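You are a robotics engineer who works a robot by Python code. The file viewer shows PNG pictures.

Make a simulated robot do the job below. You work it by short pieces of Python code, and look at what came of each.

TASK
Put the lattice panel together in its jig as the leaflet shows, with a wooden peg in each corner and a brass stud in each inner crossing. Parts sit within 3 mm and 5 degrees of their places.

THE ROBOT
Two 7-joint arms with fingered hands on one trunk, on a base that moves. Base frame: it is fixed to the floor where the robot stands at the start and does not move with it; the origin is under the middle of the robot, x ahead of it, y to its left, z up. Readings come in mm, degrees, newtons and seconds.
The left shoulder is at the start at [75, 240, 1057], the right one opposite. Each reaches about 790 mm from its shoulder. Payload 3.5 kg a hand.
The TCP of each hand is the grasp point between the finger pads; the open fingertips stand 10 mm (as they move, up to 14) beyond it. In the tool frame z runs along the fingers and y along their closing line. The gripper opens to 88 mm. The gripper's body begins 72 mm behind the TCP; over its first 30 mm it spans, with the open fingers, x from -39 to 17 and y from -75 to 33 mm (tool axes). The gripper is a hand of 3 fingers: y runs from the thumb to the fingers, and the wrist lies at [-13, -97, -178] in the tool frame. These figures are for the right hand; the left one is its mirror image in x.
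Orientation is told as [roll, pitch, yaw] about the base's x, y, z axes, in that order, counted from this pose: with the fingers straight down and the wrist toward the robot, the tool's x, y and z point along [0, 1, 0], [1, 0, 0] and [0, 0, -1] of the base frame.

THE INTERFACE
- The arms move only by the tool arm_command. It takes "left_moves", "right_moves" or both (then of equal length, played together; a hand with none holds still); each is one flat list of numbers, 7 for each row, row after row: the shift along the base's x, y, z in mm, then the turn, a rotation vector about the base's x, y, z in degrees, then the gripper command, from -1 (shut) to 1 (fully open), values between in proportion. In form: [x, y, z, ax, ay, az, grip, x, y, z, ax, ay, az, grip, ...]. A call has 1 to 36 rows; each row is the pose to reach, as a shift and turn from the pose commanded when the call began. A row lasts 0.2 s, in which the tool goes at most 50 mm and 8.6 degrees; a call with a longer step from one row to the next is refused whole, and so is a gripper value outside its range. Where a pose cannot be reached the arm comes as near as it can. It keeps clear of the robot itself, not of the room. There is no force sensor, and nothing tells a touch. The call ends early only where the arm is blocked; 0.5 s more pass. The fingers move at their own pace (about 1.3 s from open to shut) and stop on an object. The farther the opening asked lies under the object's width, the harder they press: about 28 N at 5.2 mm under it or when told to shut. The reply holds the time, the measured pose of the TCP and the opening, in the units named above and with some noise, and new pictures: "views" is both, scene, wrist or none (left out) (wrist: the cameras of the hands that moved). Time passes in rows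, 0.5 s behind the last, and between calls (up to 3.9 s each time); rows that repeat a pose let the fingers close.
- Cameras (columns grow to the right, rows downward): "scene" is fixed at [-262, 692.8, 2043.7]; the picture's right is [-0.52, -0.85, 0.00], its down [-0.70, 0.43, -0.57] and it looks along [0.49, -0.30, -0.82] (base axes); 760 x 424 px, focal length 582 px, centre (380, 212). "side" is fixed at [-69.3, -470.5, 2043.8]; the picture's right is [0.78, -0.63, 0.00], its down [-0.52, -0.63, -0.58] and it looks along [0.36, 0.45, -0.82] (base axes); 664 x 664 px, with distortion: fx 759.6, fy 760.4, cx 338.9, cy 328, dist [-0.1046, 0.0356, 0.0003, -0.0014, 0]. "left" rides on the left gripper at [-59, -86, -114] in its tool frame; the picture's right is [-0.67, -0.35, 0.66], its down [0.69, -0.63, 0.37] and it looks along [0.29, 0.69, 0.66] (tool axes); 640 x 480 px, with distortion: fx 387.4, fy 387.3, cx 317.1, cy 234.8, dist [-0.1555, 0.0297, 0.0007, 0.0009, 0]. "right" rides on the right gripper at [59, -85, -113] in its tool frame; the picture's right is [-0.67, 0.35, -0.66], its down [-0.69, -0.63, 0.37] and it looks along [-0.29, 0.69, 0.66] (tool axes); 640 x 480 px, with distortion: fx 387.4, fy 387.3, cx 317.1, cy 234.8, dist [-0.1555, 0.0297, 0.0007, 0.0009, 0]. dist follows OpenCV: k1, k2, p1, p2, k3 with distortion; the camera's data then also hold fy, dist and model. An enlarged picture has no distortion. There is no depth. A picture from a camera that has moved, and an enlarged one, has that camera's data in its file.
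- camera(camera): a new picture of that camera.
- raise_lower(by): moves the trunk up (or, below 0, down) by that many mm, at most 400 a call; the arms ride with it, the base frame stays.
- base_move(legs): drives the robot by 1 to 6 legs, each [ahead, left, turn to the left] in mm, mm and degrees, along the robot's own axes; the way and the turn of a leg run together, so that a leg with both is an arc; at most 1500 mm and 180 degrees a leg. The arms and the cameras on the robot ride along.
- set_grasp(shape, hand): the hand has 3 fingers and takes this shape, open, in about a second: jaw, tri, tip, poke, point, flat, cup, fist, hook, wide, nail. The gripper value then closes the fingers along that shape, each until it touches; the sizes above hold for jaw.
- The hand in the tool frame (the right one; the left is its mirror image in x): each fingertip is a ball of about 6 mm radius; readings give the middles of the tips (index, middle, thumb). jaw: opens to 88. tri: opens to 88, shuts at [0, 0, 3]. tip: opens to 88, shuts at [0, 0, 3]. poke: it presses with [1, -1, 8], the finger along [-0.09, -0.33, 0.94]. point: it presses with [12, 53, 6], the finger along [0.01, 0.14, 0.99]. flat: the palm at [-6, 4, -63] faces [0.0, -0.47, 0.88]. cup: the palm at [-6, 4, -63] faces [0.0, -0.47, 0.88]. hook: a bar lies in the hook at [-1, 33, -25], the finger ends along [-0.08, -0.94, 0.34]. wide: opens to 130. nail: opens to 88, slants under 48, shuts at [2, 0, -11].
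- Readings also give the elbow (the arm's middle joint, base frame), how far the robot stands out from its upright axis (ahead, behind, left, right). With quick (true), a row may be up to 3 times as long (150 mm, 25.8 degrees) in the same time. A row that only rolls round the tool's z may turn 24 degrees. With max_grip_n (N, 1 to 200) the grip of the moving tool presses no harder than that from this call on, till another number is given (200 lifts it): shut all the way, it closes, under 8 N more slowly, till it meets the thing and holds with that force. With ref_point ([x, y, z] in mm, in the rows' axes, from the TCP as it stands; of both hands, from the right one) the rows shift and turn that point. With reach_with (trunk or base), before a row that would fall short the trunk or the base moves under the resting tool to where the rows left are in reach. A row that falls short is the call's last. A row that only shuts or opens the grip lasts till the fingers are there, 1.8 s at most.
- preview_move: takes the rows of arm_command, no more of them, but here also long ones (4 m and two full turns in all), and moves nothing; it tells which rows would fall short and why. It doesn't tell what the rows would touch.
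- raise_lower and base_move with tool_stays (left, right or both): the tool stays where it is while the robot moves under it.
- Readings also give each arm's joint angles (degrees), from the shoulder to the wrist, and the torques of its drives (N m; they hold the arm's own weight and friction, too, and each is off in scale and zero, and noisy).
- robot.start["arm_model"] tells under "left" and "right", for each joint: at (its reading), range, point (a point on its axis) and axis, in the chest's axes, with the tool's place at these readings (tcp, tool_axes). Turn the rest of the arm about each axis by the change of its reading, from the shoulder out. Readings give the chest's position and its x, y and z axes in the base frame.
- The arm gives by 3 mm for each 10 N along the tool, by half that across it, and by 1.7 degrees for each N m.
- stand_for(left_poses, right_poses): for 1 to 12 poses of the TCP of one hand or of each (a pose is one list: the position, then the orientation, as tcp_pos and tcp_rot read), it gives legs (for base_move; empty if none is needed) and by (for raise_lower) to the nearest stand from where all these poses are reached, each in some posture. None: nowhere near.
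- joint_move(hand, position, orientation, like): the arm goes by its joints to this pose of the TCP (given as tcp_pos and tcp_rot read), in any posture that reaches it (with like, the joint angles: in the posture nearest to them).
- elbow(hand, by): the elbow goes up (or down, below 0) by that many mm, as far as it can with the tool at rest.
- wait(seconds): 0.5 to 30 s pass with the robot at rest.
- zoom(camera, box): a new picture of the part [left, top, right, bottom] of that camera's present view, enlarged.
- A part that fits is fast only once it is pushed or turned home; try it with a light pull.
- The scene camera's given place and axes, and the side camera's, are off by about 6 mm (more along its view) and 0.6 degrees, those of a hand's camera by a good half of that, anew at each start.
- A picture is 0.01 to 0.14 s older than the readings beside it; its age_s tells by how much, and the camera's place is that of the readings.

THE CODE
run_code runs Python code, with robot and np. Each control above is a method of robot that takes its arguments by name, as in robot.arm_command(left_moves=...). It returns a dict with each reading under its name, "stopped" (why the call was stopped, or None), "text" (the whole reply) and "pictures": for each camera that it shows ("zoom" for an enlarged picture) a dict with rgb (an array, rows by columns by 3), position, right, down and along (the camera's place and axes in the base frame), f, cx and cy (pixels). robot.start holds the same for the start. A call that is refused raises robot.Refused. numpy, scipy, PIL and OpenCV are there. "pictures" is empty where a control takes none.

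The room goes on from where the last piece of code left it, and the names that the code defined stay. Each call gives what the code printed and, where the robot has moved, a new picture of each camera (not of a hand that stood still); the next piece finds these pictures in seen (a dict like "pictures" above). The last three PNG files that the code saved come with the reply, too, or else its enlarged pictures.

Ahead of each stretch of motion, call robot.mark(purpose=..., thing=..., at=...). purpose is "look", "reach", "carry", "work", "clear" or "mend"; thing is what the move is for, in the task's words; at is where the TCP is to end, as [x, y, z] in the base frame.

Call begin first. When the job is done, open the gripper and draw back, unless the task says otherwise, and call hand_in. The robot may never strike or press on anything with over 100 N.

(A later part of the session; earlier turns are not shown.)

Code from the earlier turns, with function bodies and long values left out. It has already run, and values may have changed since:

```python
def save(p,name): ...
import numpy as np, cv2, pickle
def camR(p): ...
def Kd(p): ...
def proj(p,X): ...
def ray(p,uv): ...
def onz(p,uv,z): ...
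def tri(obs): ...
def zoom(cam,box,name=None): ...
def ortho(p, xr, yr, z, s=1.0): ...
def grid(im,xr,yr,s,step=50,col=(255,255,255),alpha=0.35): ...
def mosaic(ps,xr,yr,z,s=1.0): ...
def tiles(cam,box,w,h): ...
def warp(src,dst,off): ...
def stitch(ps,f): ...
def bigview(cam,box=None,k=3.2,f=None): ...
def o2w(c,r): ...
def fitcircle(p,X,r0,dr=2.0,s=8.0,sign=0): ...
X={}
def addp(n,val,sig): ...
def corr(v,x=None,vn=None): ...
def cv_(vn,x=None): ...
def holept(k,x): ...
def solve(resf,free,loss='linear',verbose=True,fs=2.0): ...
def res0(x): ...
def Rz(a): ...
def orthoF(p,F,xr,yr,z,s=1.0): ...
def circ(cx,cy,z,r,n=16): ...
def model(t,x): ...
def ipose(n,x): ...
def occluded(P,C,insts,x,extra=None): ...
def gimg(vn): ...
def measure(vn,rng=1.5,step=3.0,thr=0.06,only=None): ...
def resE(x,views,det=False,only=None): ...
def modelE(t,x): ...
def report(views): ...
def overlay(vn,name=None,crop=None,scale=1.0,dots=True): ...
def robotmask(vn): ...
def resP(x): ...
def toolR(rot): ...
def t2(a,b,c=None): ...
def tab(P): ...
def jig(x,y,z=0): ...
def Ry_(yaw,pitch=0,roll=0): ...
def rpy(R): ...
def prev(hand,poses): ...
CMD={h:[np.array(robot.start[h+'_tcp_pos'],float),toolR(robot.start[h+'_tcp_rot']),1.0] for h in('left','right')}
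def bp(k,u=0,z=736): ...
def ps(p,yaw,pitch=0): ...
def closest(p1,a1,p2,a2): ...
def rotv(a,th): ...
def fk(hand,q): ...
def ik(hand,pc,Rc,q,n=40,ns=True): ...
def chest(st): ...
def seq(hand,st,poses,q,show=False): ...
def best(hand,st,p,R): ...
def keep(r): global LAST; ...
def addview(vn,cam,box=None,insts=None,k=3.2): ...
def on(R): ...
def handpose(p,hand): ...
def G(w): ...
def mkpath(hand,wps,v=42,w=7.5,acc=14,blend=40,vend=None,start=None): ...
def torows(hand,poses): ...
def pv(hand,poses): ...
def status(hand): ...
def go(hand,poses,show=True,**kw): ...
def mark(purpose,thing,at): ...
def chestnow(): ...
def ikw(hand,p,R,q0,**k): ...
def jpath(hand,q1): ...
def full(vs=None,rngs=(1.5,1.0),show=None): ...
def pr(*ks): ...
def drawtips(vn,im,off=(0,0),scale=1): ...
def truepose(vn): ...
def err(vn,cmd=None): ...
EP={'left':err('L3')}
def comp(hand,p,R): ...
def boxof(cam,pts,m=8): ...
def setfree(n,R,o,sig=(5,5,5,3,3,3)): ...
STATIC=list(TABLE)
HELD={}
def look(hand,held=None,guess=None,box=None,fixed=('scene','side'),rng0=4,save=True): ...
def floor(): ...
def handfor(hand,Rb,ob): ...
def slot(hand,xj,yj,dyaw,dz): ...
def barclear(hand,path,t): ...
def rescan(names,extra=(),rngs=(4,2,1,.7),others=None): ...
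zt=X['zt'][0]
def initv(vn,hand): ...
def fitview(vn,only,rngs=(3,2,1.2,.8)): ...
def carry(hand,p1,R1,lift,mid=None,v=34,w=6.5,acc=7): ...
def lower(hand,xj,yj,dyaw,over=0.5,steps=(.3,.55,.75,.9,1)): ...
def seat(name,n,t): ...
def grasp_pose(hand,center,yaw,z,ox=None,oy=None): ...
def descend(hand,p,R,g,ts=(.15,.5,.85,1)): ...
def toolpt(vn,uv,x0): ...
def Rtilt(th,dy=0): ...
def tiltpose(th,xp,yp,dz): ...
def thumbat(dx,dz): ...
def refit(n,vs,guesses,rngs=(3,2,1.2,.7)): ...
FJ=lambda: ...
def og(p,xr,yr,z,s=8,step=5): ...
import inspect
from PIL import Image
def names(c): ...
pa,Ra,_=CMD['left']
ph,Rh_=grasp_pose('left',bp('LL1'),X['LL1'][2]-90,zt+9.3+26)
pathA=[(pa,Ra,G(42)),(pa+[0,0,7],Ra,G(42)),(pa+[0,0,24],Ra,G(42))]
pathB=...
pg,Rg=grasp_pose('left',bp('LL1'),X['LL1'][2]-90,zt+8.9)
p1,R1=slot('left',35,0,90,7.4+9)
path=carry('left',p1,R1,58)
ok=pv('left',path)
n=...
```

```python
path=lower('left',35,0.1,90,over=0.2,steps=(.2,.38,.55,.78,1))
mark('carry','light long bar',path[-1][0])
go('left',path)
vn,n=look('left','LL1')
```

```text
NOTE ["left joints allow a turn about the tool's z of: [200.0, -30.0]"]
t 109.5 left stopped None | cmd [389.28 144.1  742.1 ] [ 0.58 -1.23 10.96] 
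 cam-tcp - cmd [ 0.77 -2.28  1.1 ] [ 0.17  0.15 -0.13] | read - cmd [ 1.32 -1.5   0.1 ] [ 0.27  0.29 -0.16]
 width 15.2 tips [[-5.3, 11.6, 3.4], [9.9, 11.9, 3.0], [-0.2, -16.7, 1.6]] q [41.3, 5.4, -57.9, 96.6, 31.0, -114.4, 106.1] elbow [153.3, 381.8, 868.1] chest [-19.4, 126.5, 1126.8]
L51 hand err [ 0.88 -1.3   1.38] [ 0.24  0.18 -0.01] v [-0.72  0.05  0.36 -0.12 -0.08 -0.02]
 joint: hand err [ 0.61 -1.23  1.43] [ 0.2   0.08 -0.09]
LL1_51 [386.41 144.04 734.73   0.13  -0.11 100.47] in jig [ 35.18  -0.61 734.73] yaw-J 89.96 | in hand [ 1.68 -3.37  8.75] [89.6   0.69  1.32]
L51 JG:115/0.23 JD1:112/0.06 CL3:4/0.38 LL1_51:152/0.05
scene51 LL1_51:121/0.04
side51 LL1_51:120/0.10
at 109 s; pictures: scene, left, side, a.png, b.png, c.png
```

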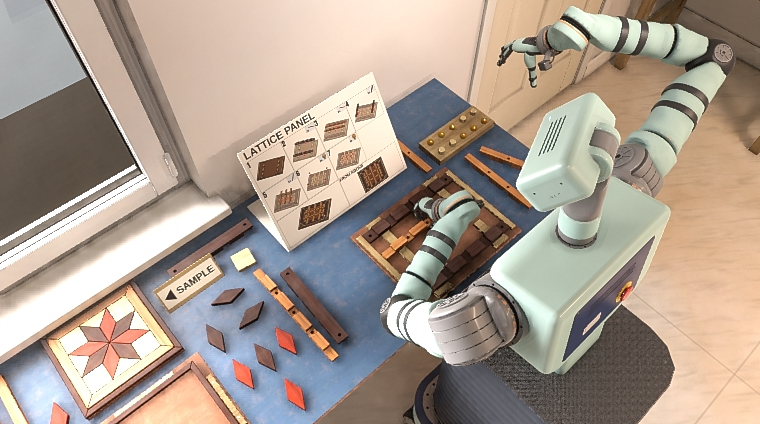

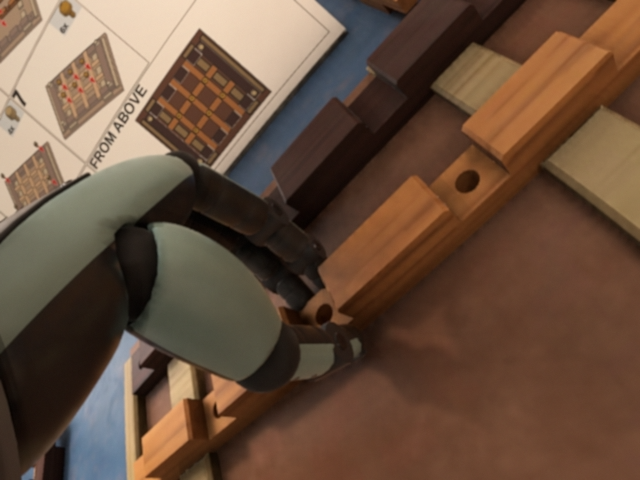

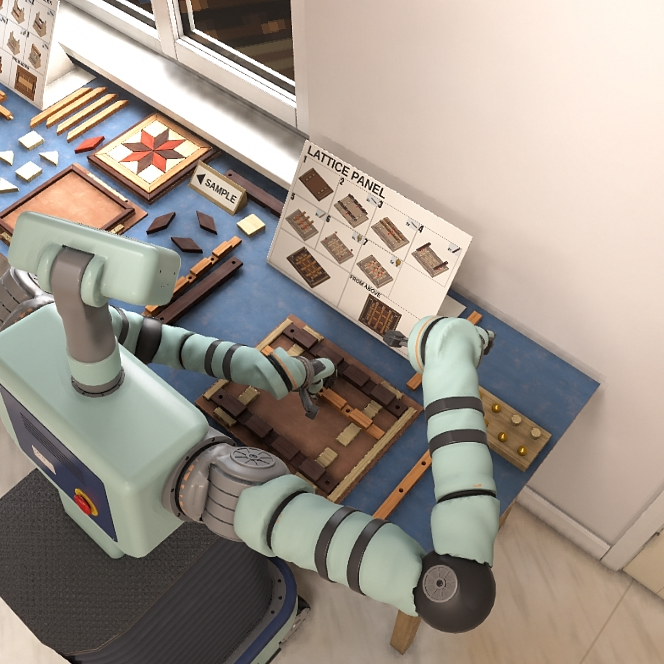

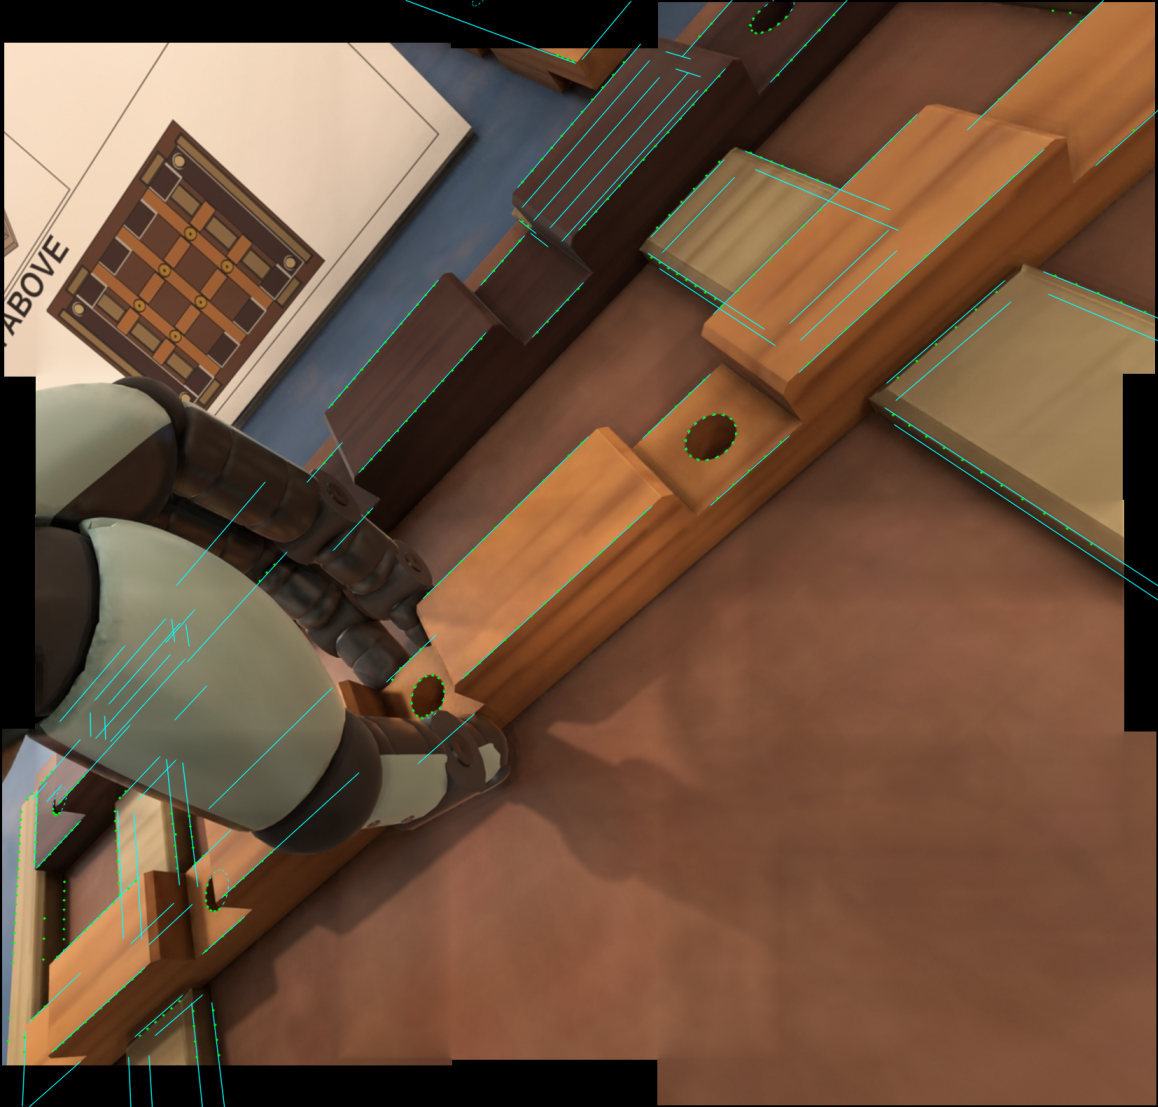

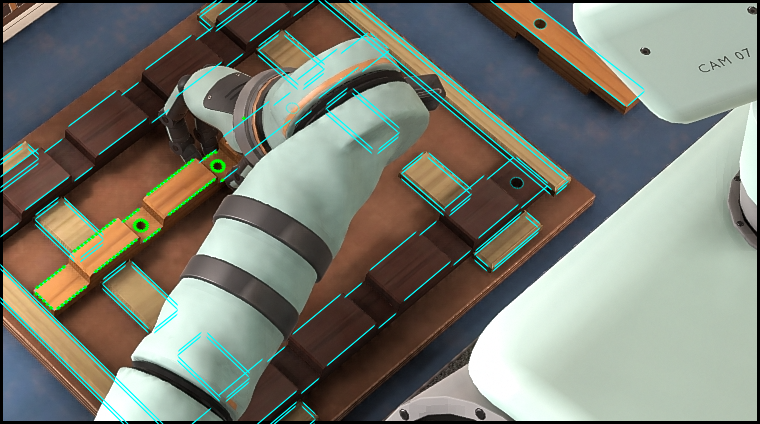

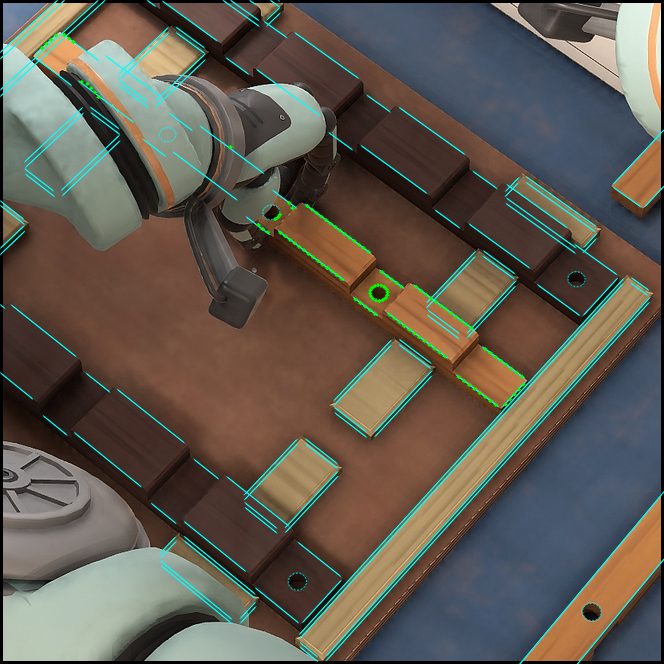

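```python
import cv2
def jortho(p,xr,yr,z,s=3):
    # jig-frame top view: up = +x, left = +y
    xs=np.arange(xr[1],xr[0],-1/s); ys=np.arange(yr[1],yr[0],-1/s)
    XX,YY=np.meshgrid(xs,ys,indexing='ij'); a=np.radians(X['JG'][2])
    W=np.stack([X['JG'][0]+XX*np.cos(a)-YY*np.sin(a),X['JG'][1]+XX*np.sin(a)+YY*np.cos(a),np.full_like(XX,z)],-1).reshape(-1,3)
    uv=np.array(proj(p,W)).reshape(XX.shape+(2,)).astype(np.float32)
    im=cv2.remap(np.ascontiguousarray(p['rgb']),uv[...,0],uv[...,1],cv2.INTER_CUBIC)
    for x in range(int(np.ceil(xr[0]/50))*50,int(xr[1]),50):
        r=int((xr[1]-x)*s); cv2.line(im,(0,r),(im.shape[1],r),(0,255,255),1); cv2.putText(im,str(x),(2,r-2),0,.4,(0,255,255))
    for y in range(int(np.ceil(yr[0]/50))*50,int(yr[1]),50):
        c=int((yr[1]-y)*s); cv2.line(im,(c,0),(c,im.shape[0]),(0,255,255),1); cv2.putText(im,str(y),(c+2,12),0,.4,(0,255,255))
    return im
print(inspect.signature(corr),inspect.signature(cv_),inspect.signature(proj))
addview('scT','scene',[150,200,370,380],[],k=4)
pc=cv_('scT')
Image.fromarray(jortho(pc,(-130,430),(280,700),zt+10,2)).save('o.png')
```

```text
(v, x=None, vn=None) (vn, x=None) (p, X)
at 109 s; pictures: o.png
```

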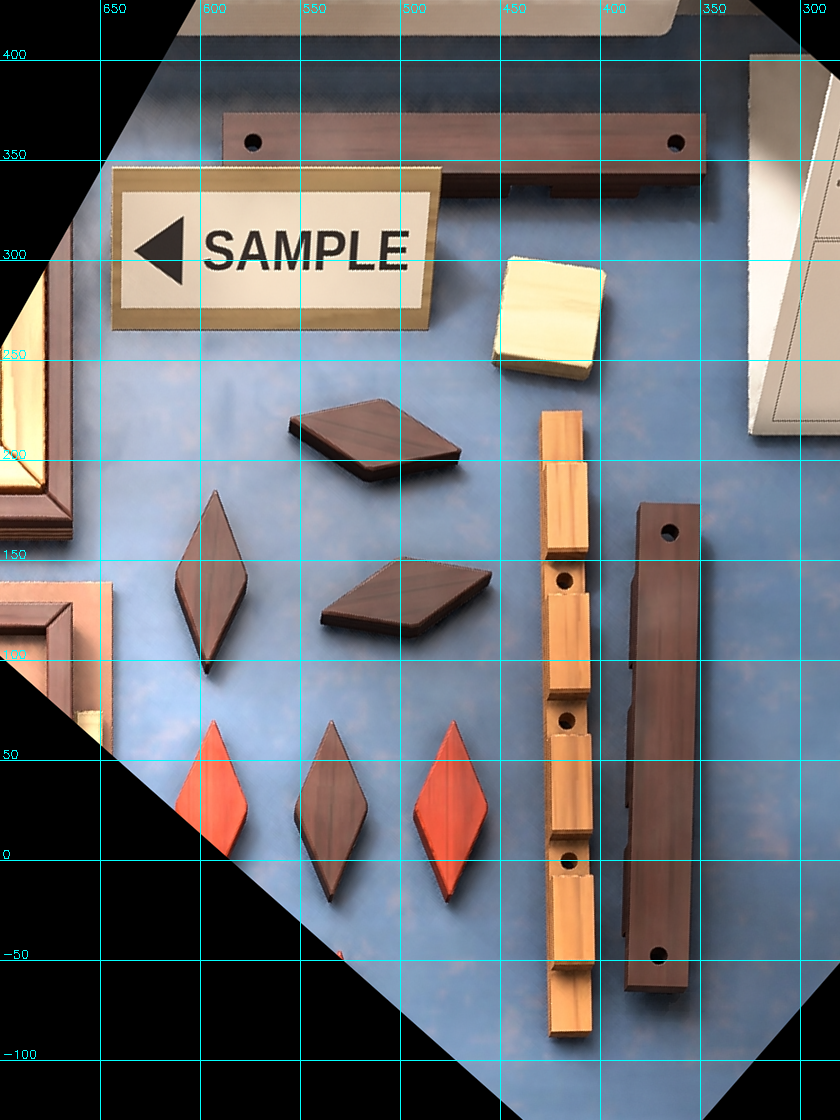

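```python
pa,Ra,_=CMD['left']
ey=jig(0,1,0)-jig(0,0,0); ex=jig(1,0,0)-jig(0,0,0)
pa=pa+0.9*ey
mark('carry','light long bar',pa)
go('left',[(pa,Ra,-1)],show=False)
mark('clear','light long bar',pa+[0,0,24])
go('left',[(pa,Ra,G(32))],show=False)
HELD.pop('left',None)
ph,Rh_=grasp_pose('left',bp('LL2'),X['LL2'][2]-90,zt+9.3+24,oy=4)
pathA=[(pa+[0,0,7],Ra,G(32)),(pa+[0,0,24],Ra,G(32))]
pathB=mkpath('left',[(pa+[0,0,52],Ra,G(32),22),(np.r_[ph[:2],pa[2]+52],Rh_,G(32),25),(ph,Rh_,G(32))],start=(pa+[0,0,24],Ra,G(32)))
ok=pv('left',pathA+pathB); print(ok,len(pathB),tab(ph))
if ok=='every row is in reach':
    mark('reach','light long bar',ph)
    go('left',pathA+pathB)
    seat('JL1','LL1_51','LL')
    vn,n=look('left')
```

```text
NOTE ["left joints allow a turn about the tool's z of: [310.0, -30.0]"]
NOTE ["left joints allow a turn about the tool's z of: [310.0, -30.0]"]
every row is in reach 16 [ 67.21 422.07 753.41]
NOTE ["left joints allow a turn about the tool's z of: [180.0, -50.0]"]
t 115.3 left stopped None | cmd [340.84 565.47 753.41] [  0.04  -0.21 -78.49] 
 cam-tcp - cmd [ 0.05 -0.04  0.32] [-0.11  0.04 -0.04] | read - cmd [0.16 1.93 0.19] [ 0.02 -0.06 -0.01]
 width 30.0 tips [[-4.6, 21.6, 4.2], [10.4, 21.2, 2.6], [0.1, -22.2, 3.7]] q [35.9, 67.6, -39.3, 78.1, 136.0, -81.8, -65.9] elbow [57.1, 649.5, 1019.8] chest [-19.8, 129.0, 1126.6]
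L52 hand err [-0.68 -0.27 -0.46] [-0.17  0.13 -0.02] v [ 0.89 -0.16  0.34  0.04  0.02 -0.09]
L52 CD1:120/0.05 LL2:177/0.04 CL1:53/0.36 CL2:40/0.24 CL3:66/0.33 JG:370/0.40 JD1:159/0.25 JL1:108/0.13
at 115 s; pictures: scene, left, side, a.png
```

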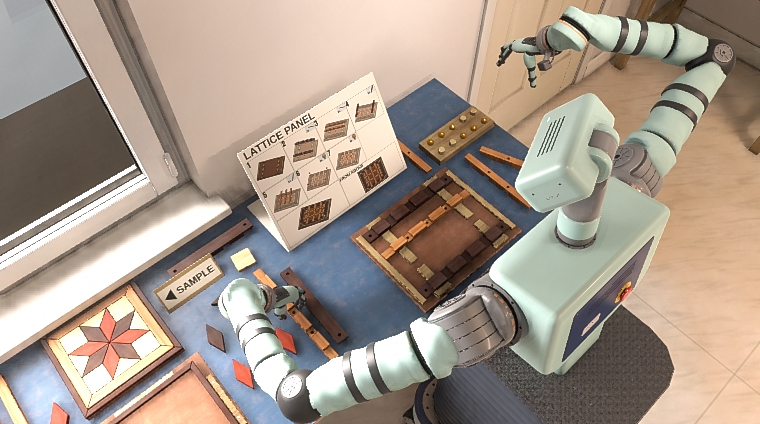

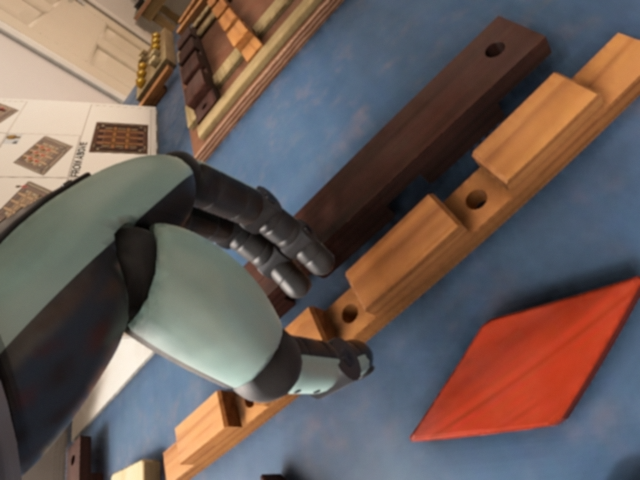

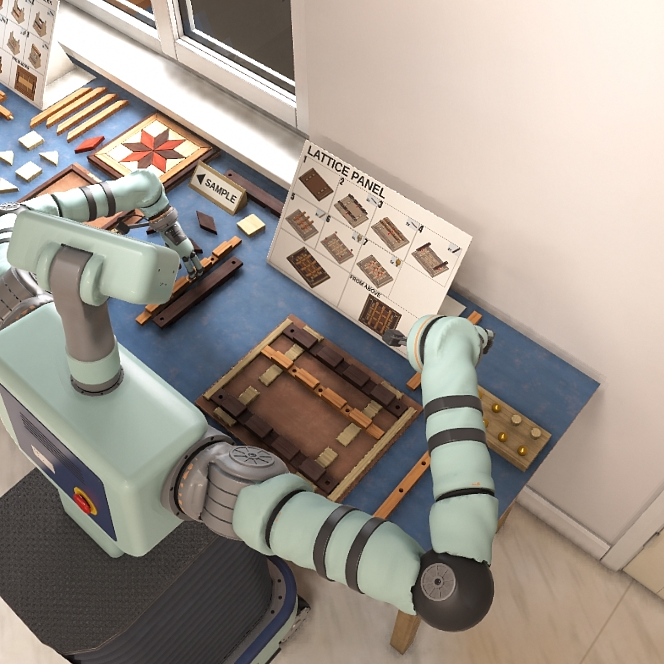

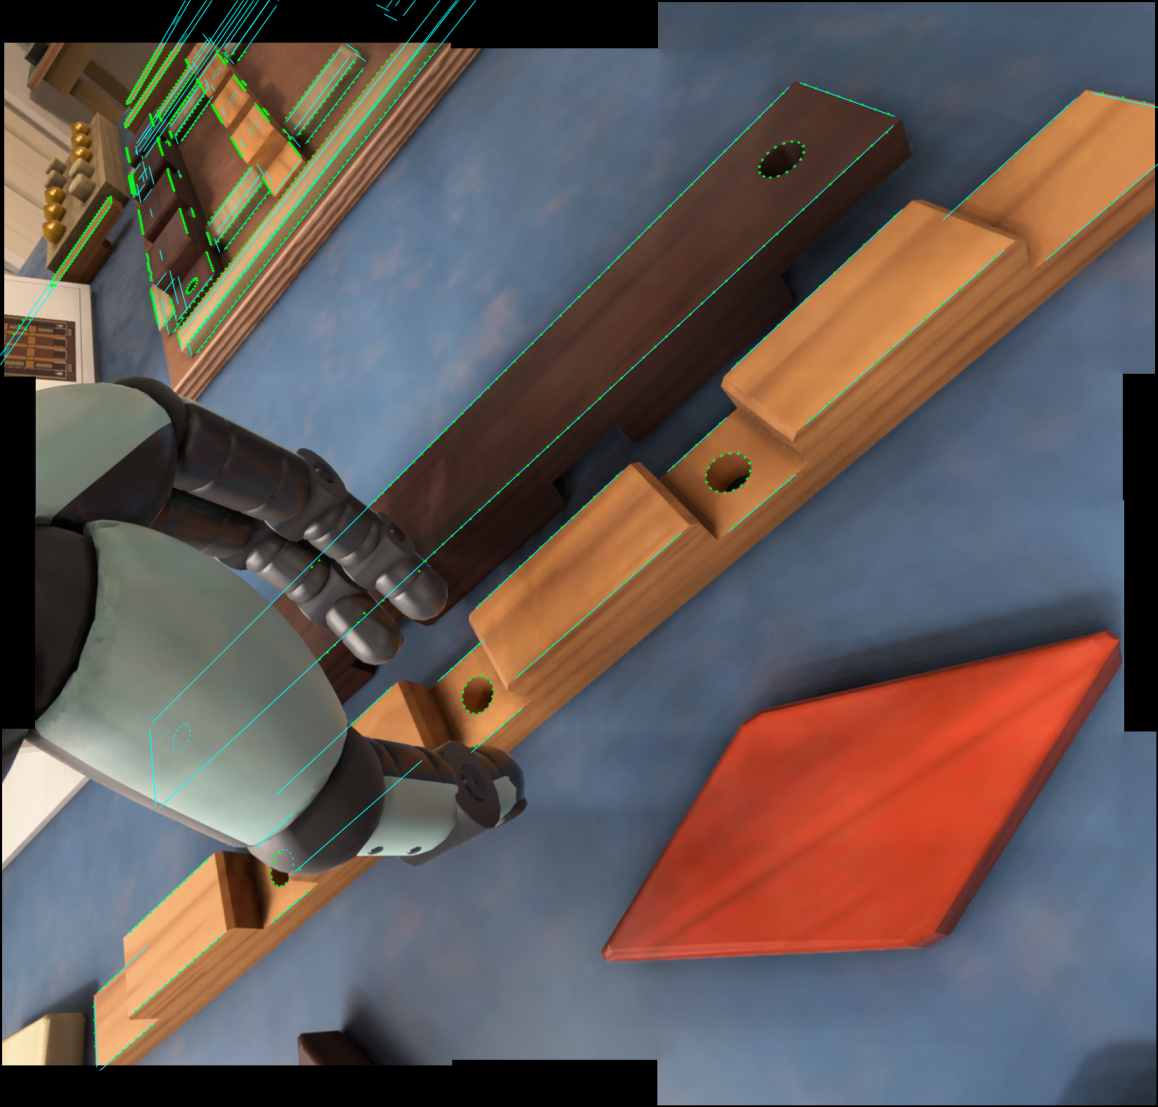

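```python
yw=X['LL2'][2]-90
path=[grasp_pose('left',bp('LL2'),yw,zt+z,ox=1.7,oy=oy)+(G(32),) for z,oy in[(29,4),(21,4),(14.5,4.6),(10.5,6.6),(8.9,7.5)]]
mark('reach','light long bar',path[-1][0])
path.append((path[-1][0],path[-1][1],-1))
go('left',path,max_grip_n=9)
STATIC.remove('LL2')
Rg_,og_=ipose('LL2',X)
vn,n=look('left','LL2',(Rg_,og_+9*ey))
vs=rescan(['CD1'])
```

```text
NOTE ["left joints allow a turn about the tool's z of: [170.0, -50.0]"]
t 118.1 left stopped None | cmd [341.33 567.92 730.9 ] [  0.16   0.14 -78.57] 
 cam-tcp - cmd [-0.04 -2.05 -0.18] [0.03 0.01 0.06] | read - cmd [ 0.67 -0.62 -0.8 ] [ 0.07 -0.03  0.17]
 width 15.4 tips [[-5.0, 11.5, 2.8], [8.9, 13.1, 3.2], [-0.1, -15.5, 2.0]] q [35.4, 64.9, -39.6, 75.0, 133.9, -80.9, -68.4] elbow [63.9, 642.0, 1006.3] chest [-19.7, 129.1, 1126.6]
L53 hand err [-1.68  1.09  0.6 ] [0.01 0.12 0.09] v [ 1.11  1.26 -3.17  0.02  0.07 -0.1 ]
 joint: hand err [-0.94 -0.85 -0.06] [ 0.02 -0.04  0.09]
LL2_53 [342.97 568.87 721.35   0.87  -0.01   9.98] in jig [ 69.93 425.02 721.35] yaw-J -0.52 | in hand [ 2.85 -1.23  9.5 ] [88.46  0.19  0.72]
L53 CD1:94/0.55 CL1:35/0.29 CL2:22/0.28 CL3:62/0.28 JG:297/0.40 JD1:156/0.27 JL1:65/0.10 LL2_53:147/0.04
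scene53 LL2_53:182/0.23
side53 LL2_53:115/0.11
CD1 [336.87 509.29   7.47] moved [ 0.39 -2.78 -1.53] jig [ 53.07 367.56 721.54]
scene54 CD1:189/0.04
side54 CD1:202/0.06
at 118 s; pictures: scene, left, side, a.png, b.png, c.png
```

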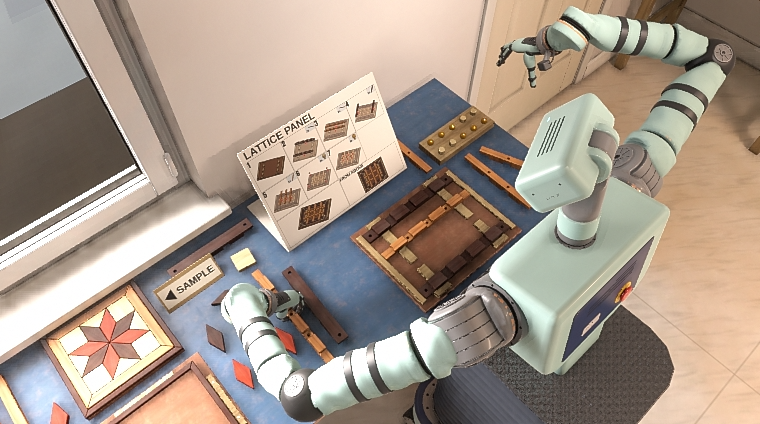

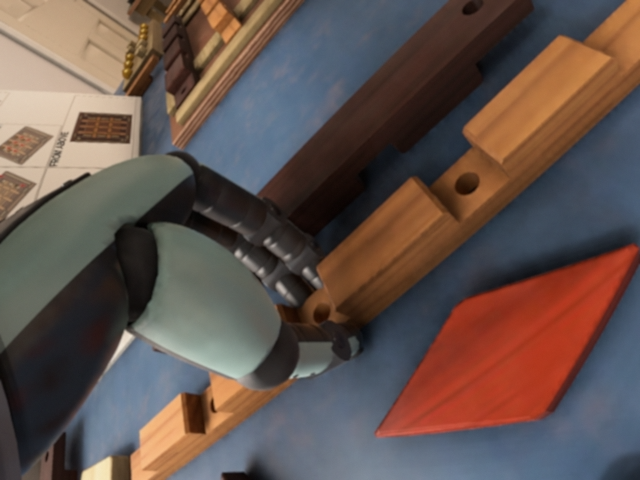

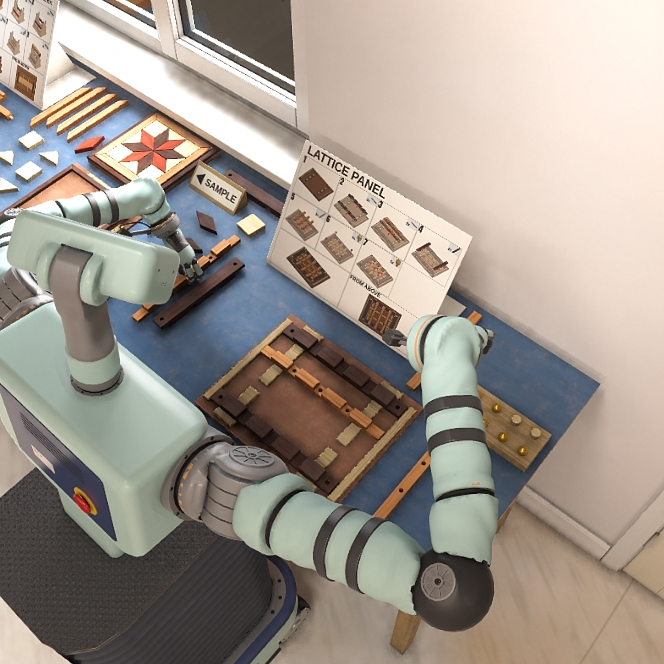

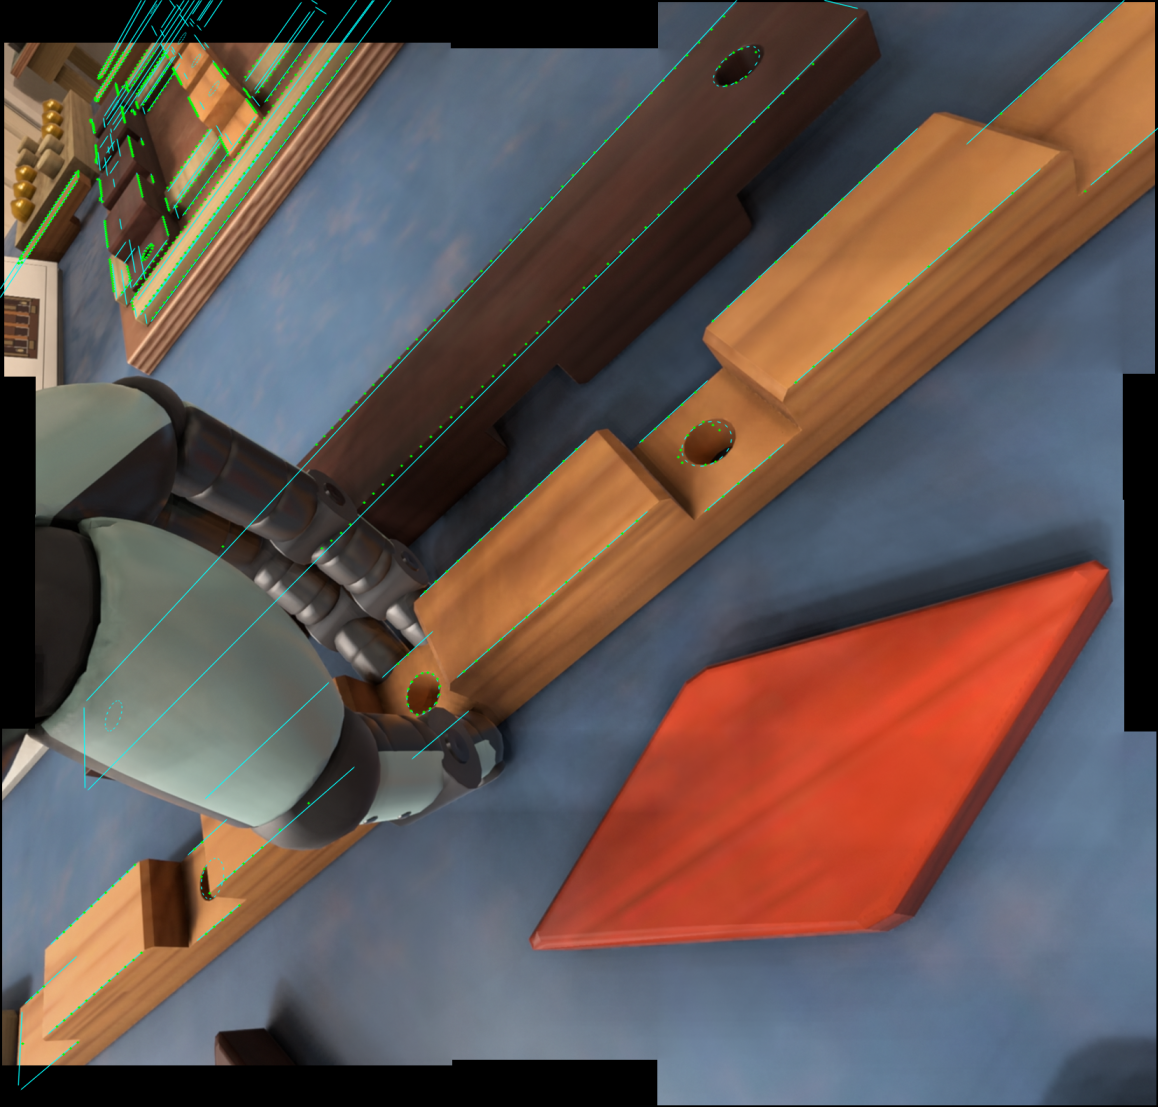

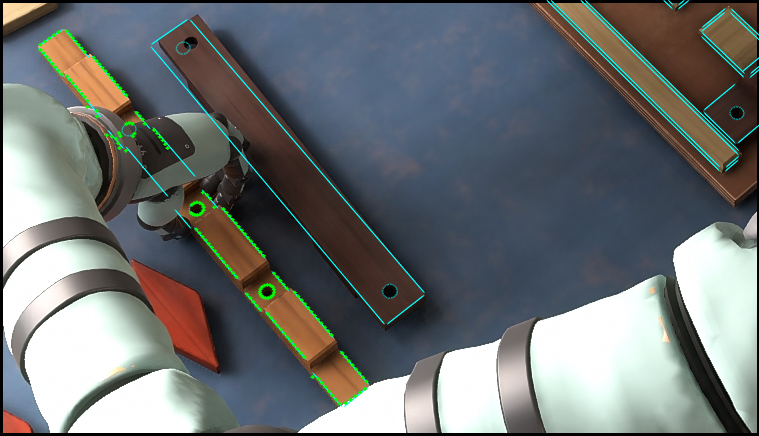

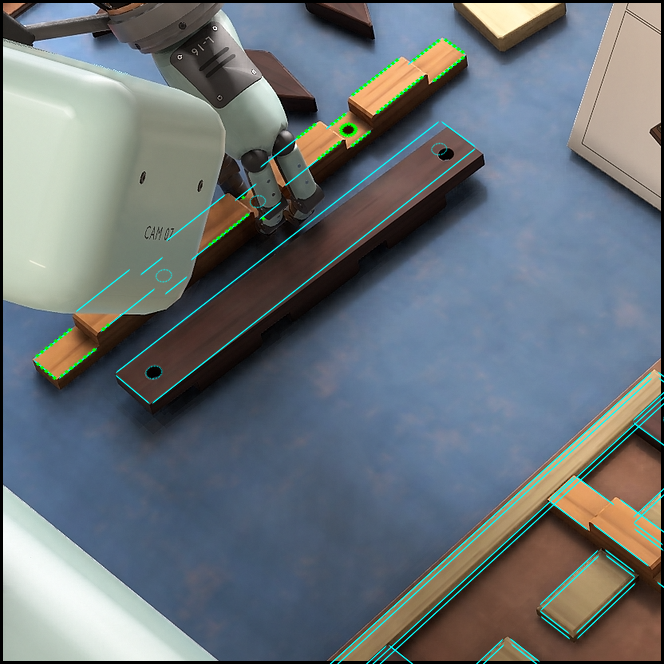

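```python
vn,n=look('left','LL2',save=False)
p1,R1=slot('left',-35,0.3,90,7.4+9)
path=carry('left',p1,R1,58)
barclear('left',path[::2],'LL'); ok=pv('left',path); print(ok)
if ok=='every row is in reach':
    mark('carry','light long bar',p1)
    go('left',path)
    vn,n=look('left','LL2')
```

```text
L55 hand err [-0.66 -1.07  0.11] [ 0.04 -0.03  0.05] v [ 0.53  0.28 -1.07 -0.01 -0.02  0.04]
 joint: hand err [-0.57 -1.43 -0.18] [ 0.01 -0.04  0.05]
LL2_55 [342.82 568.76 721.81   1.09  -0.01   9.95] in jig [ 69.76 424.94 721.81] yaw-J -0.55 | in hand [ 2.43 -1.8   8.93] [88.47  0.18  0.95]
L55 CD1:107/0.03 CL1:35/0.33 CL2:22/0.29 CL3:60/0.25 JG:295/0.43 JD1:159/0.30 JL1:66/0.17 LL2_55:160/0.03
scene55 LL2_55:181/0.04
side55 LL2_55:113/0.07
[ 68. 424. 736.] x -84.0 226.0 y 415.0 438.0 z 727.0
[ 68. 424. 766.] x -84.0 226.0 y 415.0 438.0 z 757.0
[ 59. 386. 789.] x -94.0 216.0 y 357.0 418.0 z 780.0
[ 45. 326. 789.] x -102.0 195.0 y 266.0 392.0 z 779.0
[ 31. 267. 789.] x -104.0 167.0 y 177.0 362.0 z 779.0
[ 17. 208. 789.] x -98.0 133.0 y 93.0 328.0 z 779.0
[  3. 148. 789.] x -88.0 93.0 y 15.0 288.0 z 779.0
[-11.  89. 789.] x -73.0 48.0 y -58.0 242.0 z 780.0
[-25.  32. 789.] x -55.0 3.0 y -120.0 190.0 z 780.0
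[-32.  -0. 775.] x -45.0 -23.0 y -152.0 157.0 z 766.0
[-32.  -1. 760.] x -44.0 -24.0 y -153.0 156.0 z 751.0
every row is in reach
NOTE ["left joints allow a turn about the tool's z of: [330.0, -10.0]"]
t 122.8 left stopped None | cmd [319.93 131.51 759.62] [ 0.15 -0.92 11.99] 
 cam-tcp - cmd [ 1.47 -0.99  0.1 ] [ 0.23  0.19 -0.07] | read - cmd [ 0.67 -0.51  0.78] [0.41 0.21 0.02]
 width 13.2 tips [[-5.1, 12.3, 4.2], [10.0, 13.4, 3.2], [-0.1, -14.8, 3.5]] q [30.9, 2.2, -60.3, 108.6, 28.8, -128.8, 111.4] elbow [102.1, 366.0, 842.7] chest [-19.3, 126.3, 1126.9]
L56 hand err [ 0.74 -0.8   0.79] [ 0.33 -0.07  0.01] v [ 0.14  0.71 -0.91  0.12 -0.24 -0.1 ]
 joint: hand err [ 0.75 -0.73  0.79] [ 0.3  -0.06 -0.03]
LL2_56 [318.13 132.7  750.41   0.01  -0.42  99.42] in jig [-34.02   0.69 750.41] yaw-J 88.91 | in hand [ 2.33 -2.28  9.98] [87.46  0.06  1.03]
L56 JG:142/0.30 JD2:27/0.05 JD1:86/0.08 JL1:133/0.03 LL2_56:152/0.03
scene56 LL2_56:120/0.05
side56 LL2_56:123/0.06
at 123 s; pictures: scene, left, side, a.png, b.png, c.png
```

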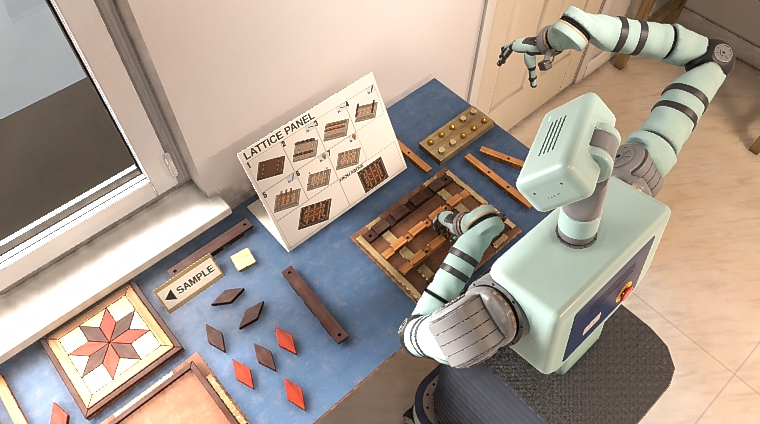

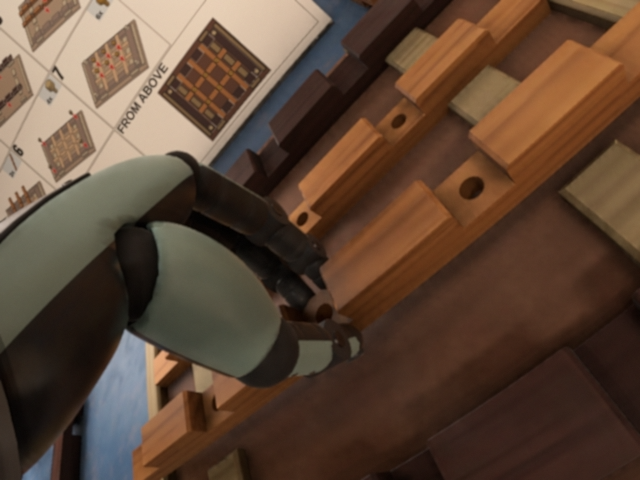

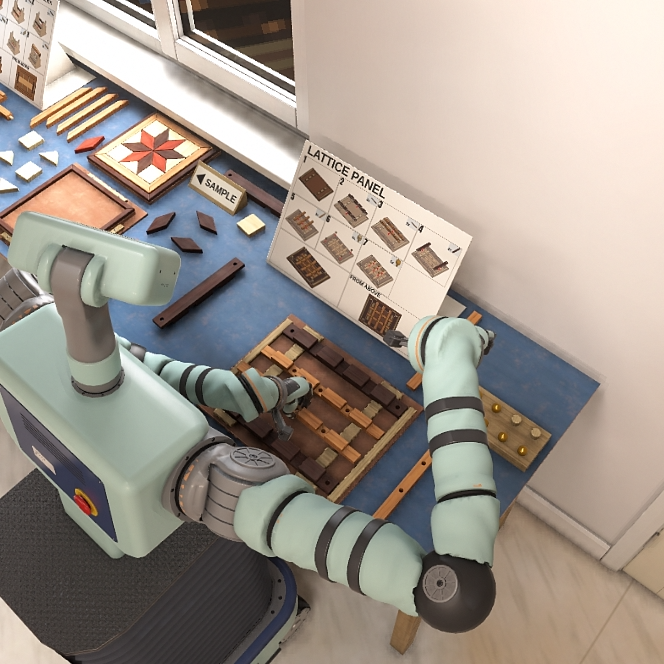

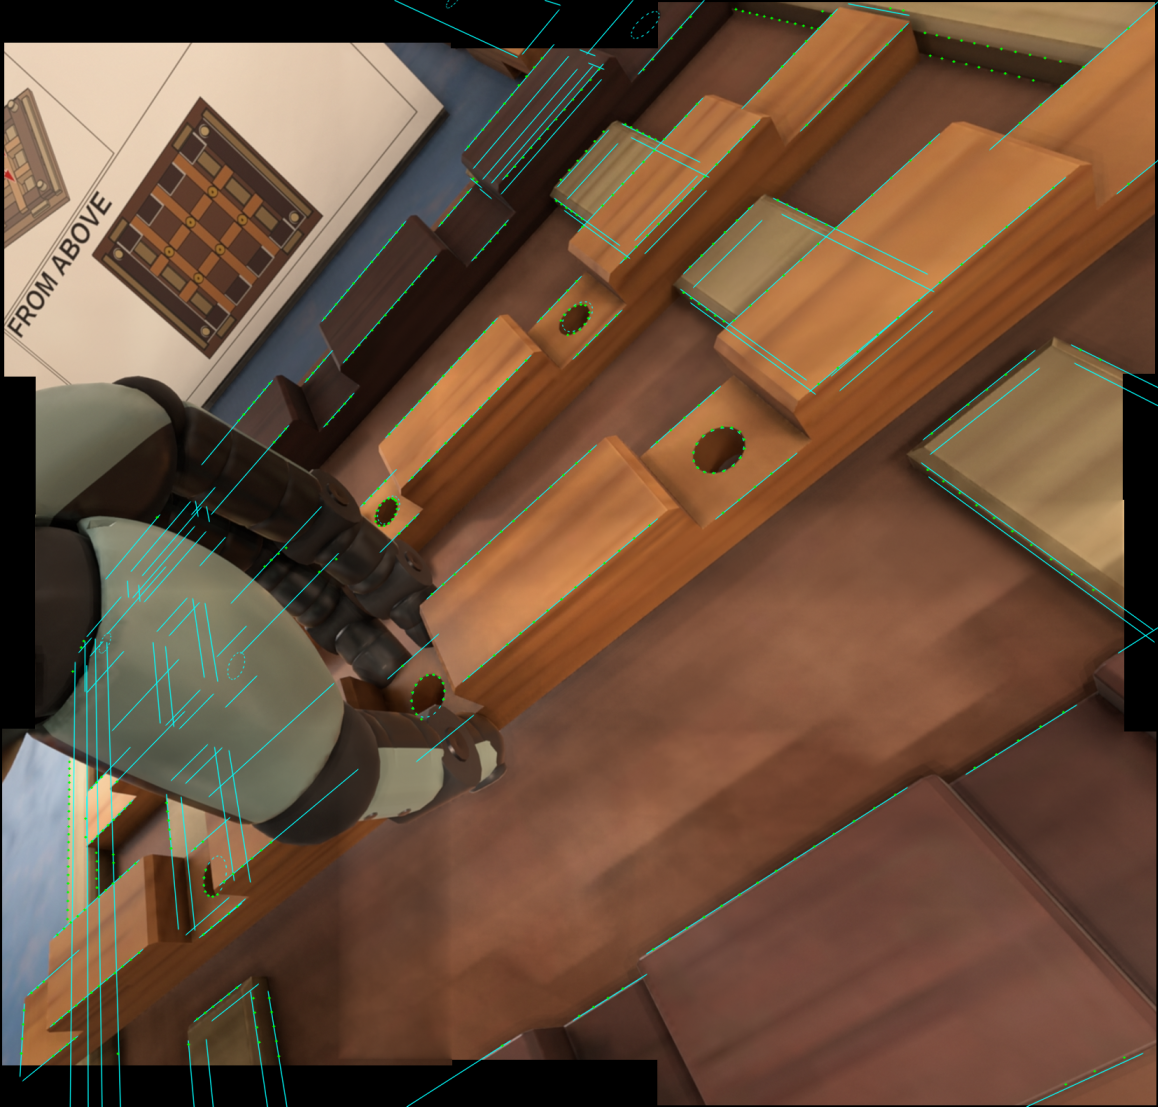

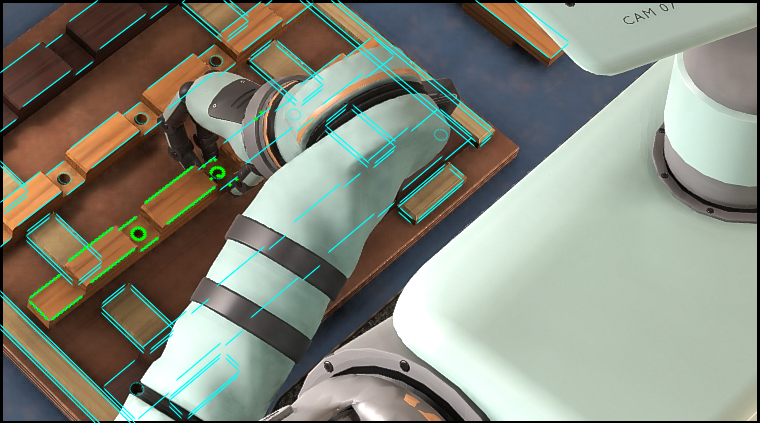

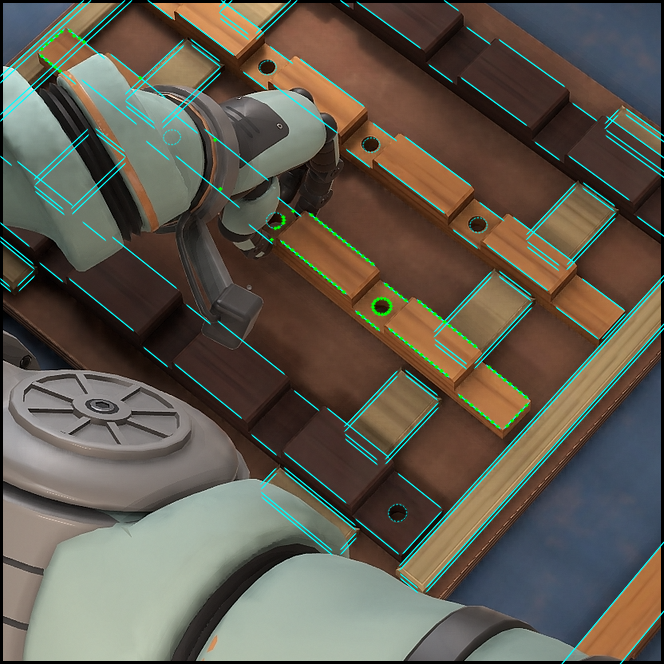

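```python
path=lower('left',-35,0.5,90,over=0.2,steps=(.2,.4,.6,.85,1))
mark('carry','light long bar',path[-1][0])
go('left',path)
vn,n=look('left','LL2')
```

```text
NOTE ["left joints allow a turn about the tool's z of: [330.0, -10.0]"]
t 124.0 left stopped None | cmd [319.03 131.27 743.13] [-0.27 -0.9  13.08] 
 cam-tcp - cmd [ 0.76 -1.84  4.04] [ 0.08  0.03 -0.05] | read - cmd [ 1.37 -1.17  2.27] [-0.06  0.09  0.02]
 width 13.1 tips [[-5.1, 12.3, 4.2], [10.0, 13.4, 3.2], [-1.7, -15.3, 3.0]] q [30.7, 2.9, -61.5, 106.7, 27.0, -125.5, 112.5] elbow [101.4, 367.3, 841.7] chest [-20.7, 126.9, 1127.0]
L57 hand err [ 0.38 -1.6   3.89] [ 0.01 -0.12 -0.16] v [-0.08  1.01 -0.12  0.2   0.02 -0.04]
 joint: hand err [ 0.35 -1.53  3.89] [-0.   -0.12 -0.16]
LL2_57 [316.81 131.27 740.6    0.01  -0.05 102.43] in jig [-35.58  -0.47 740.6 ] yaw-J 91.93 | in hand [ 2.1  -2.28  6.37] [89.51 -0.33  1.03]
L57 JG:144/0.35 JD2:28/0.02 JD1:84/0.07 JL1:124/0.04 LL2_57:153/0.03
scene57 LL2_57:144/0.04
side57 LL2_57:125/0.06
at 124 s; pictures: scene, left, side, a.png, b.png, c.png
```

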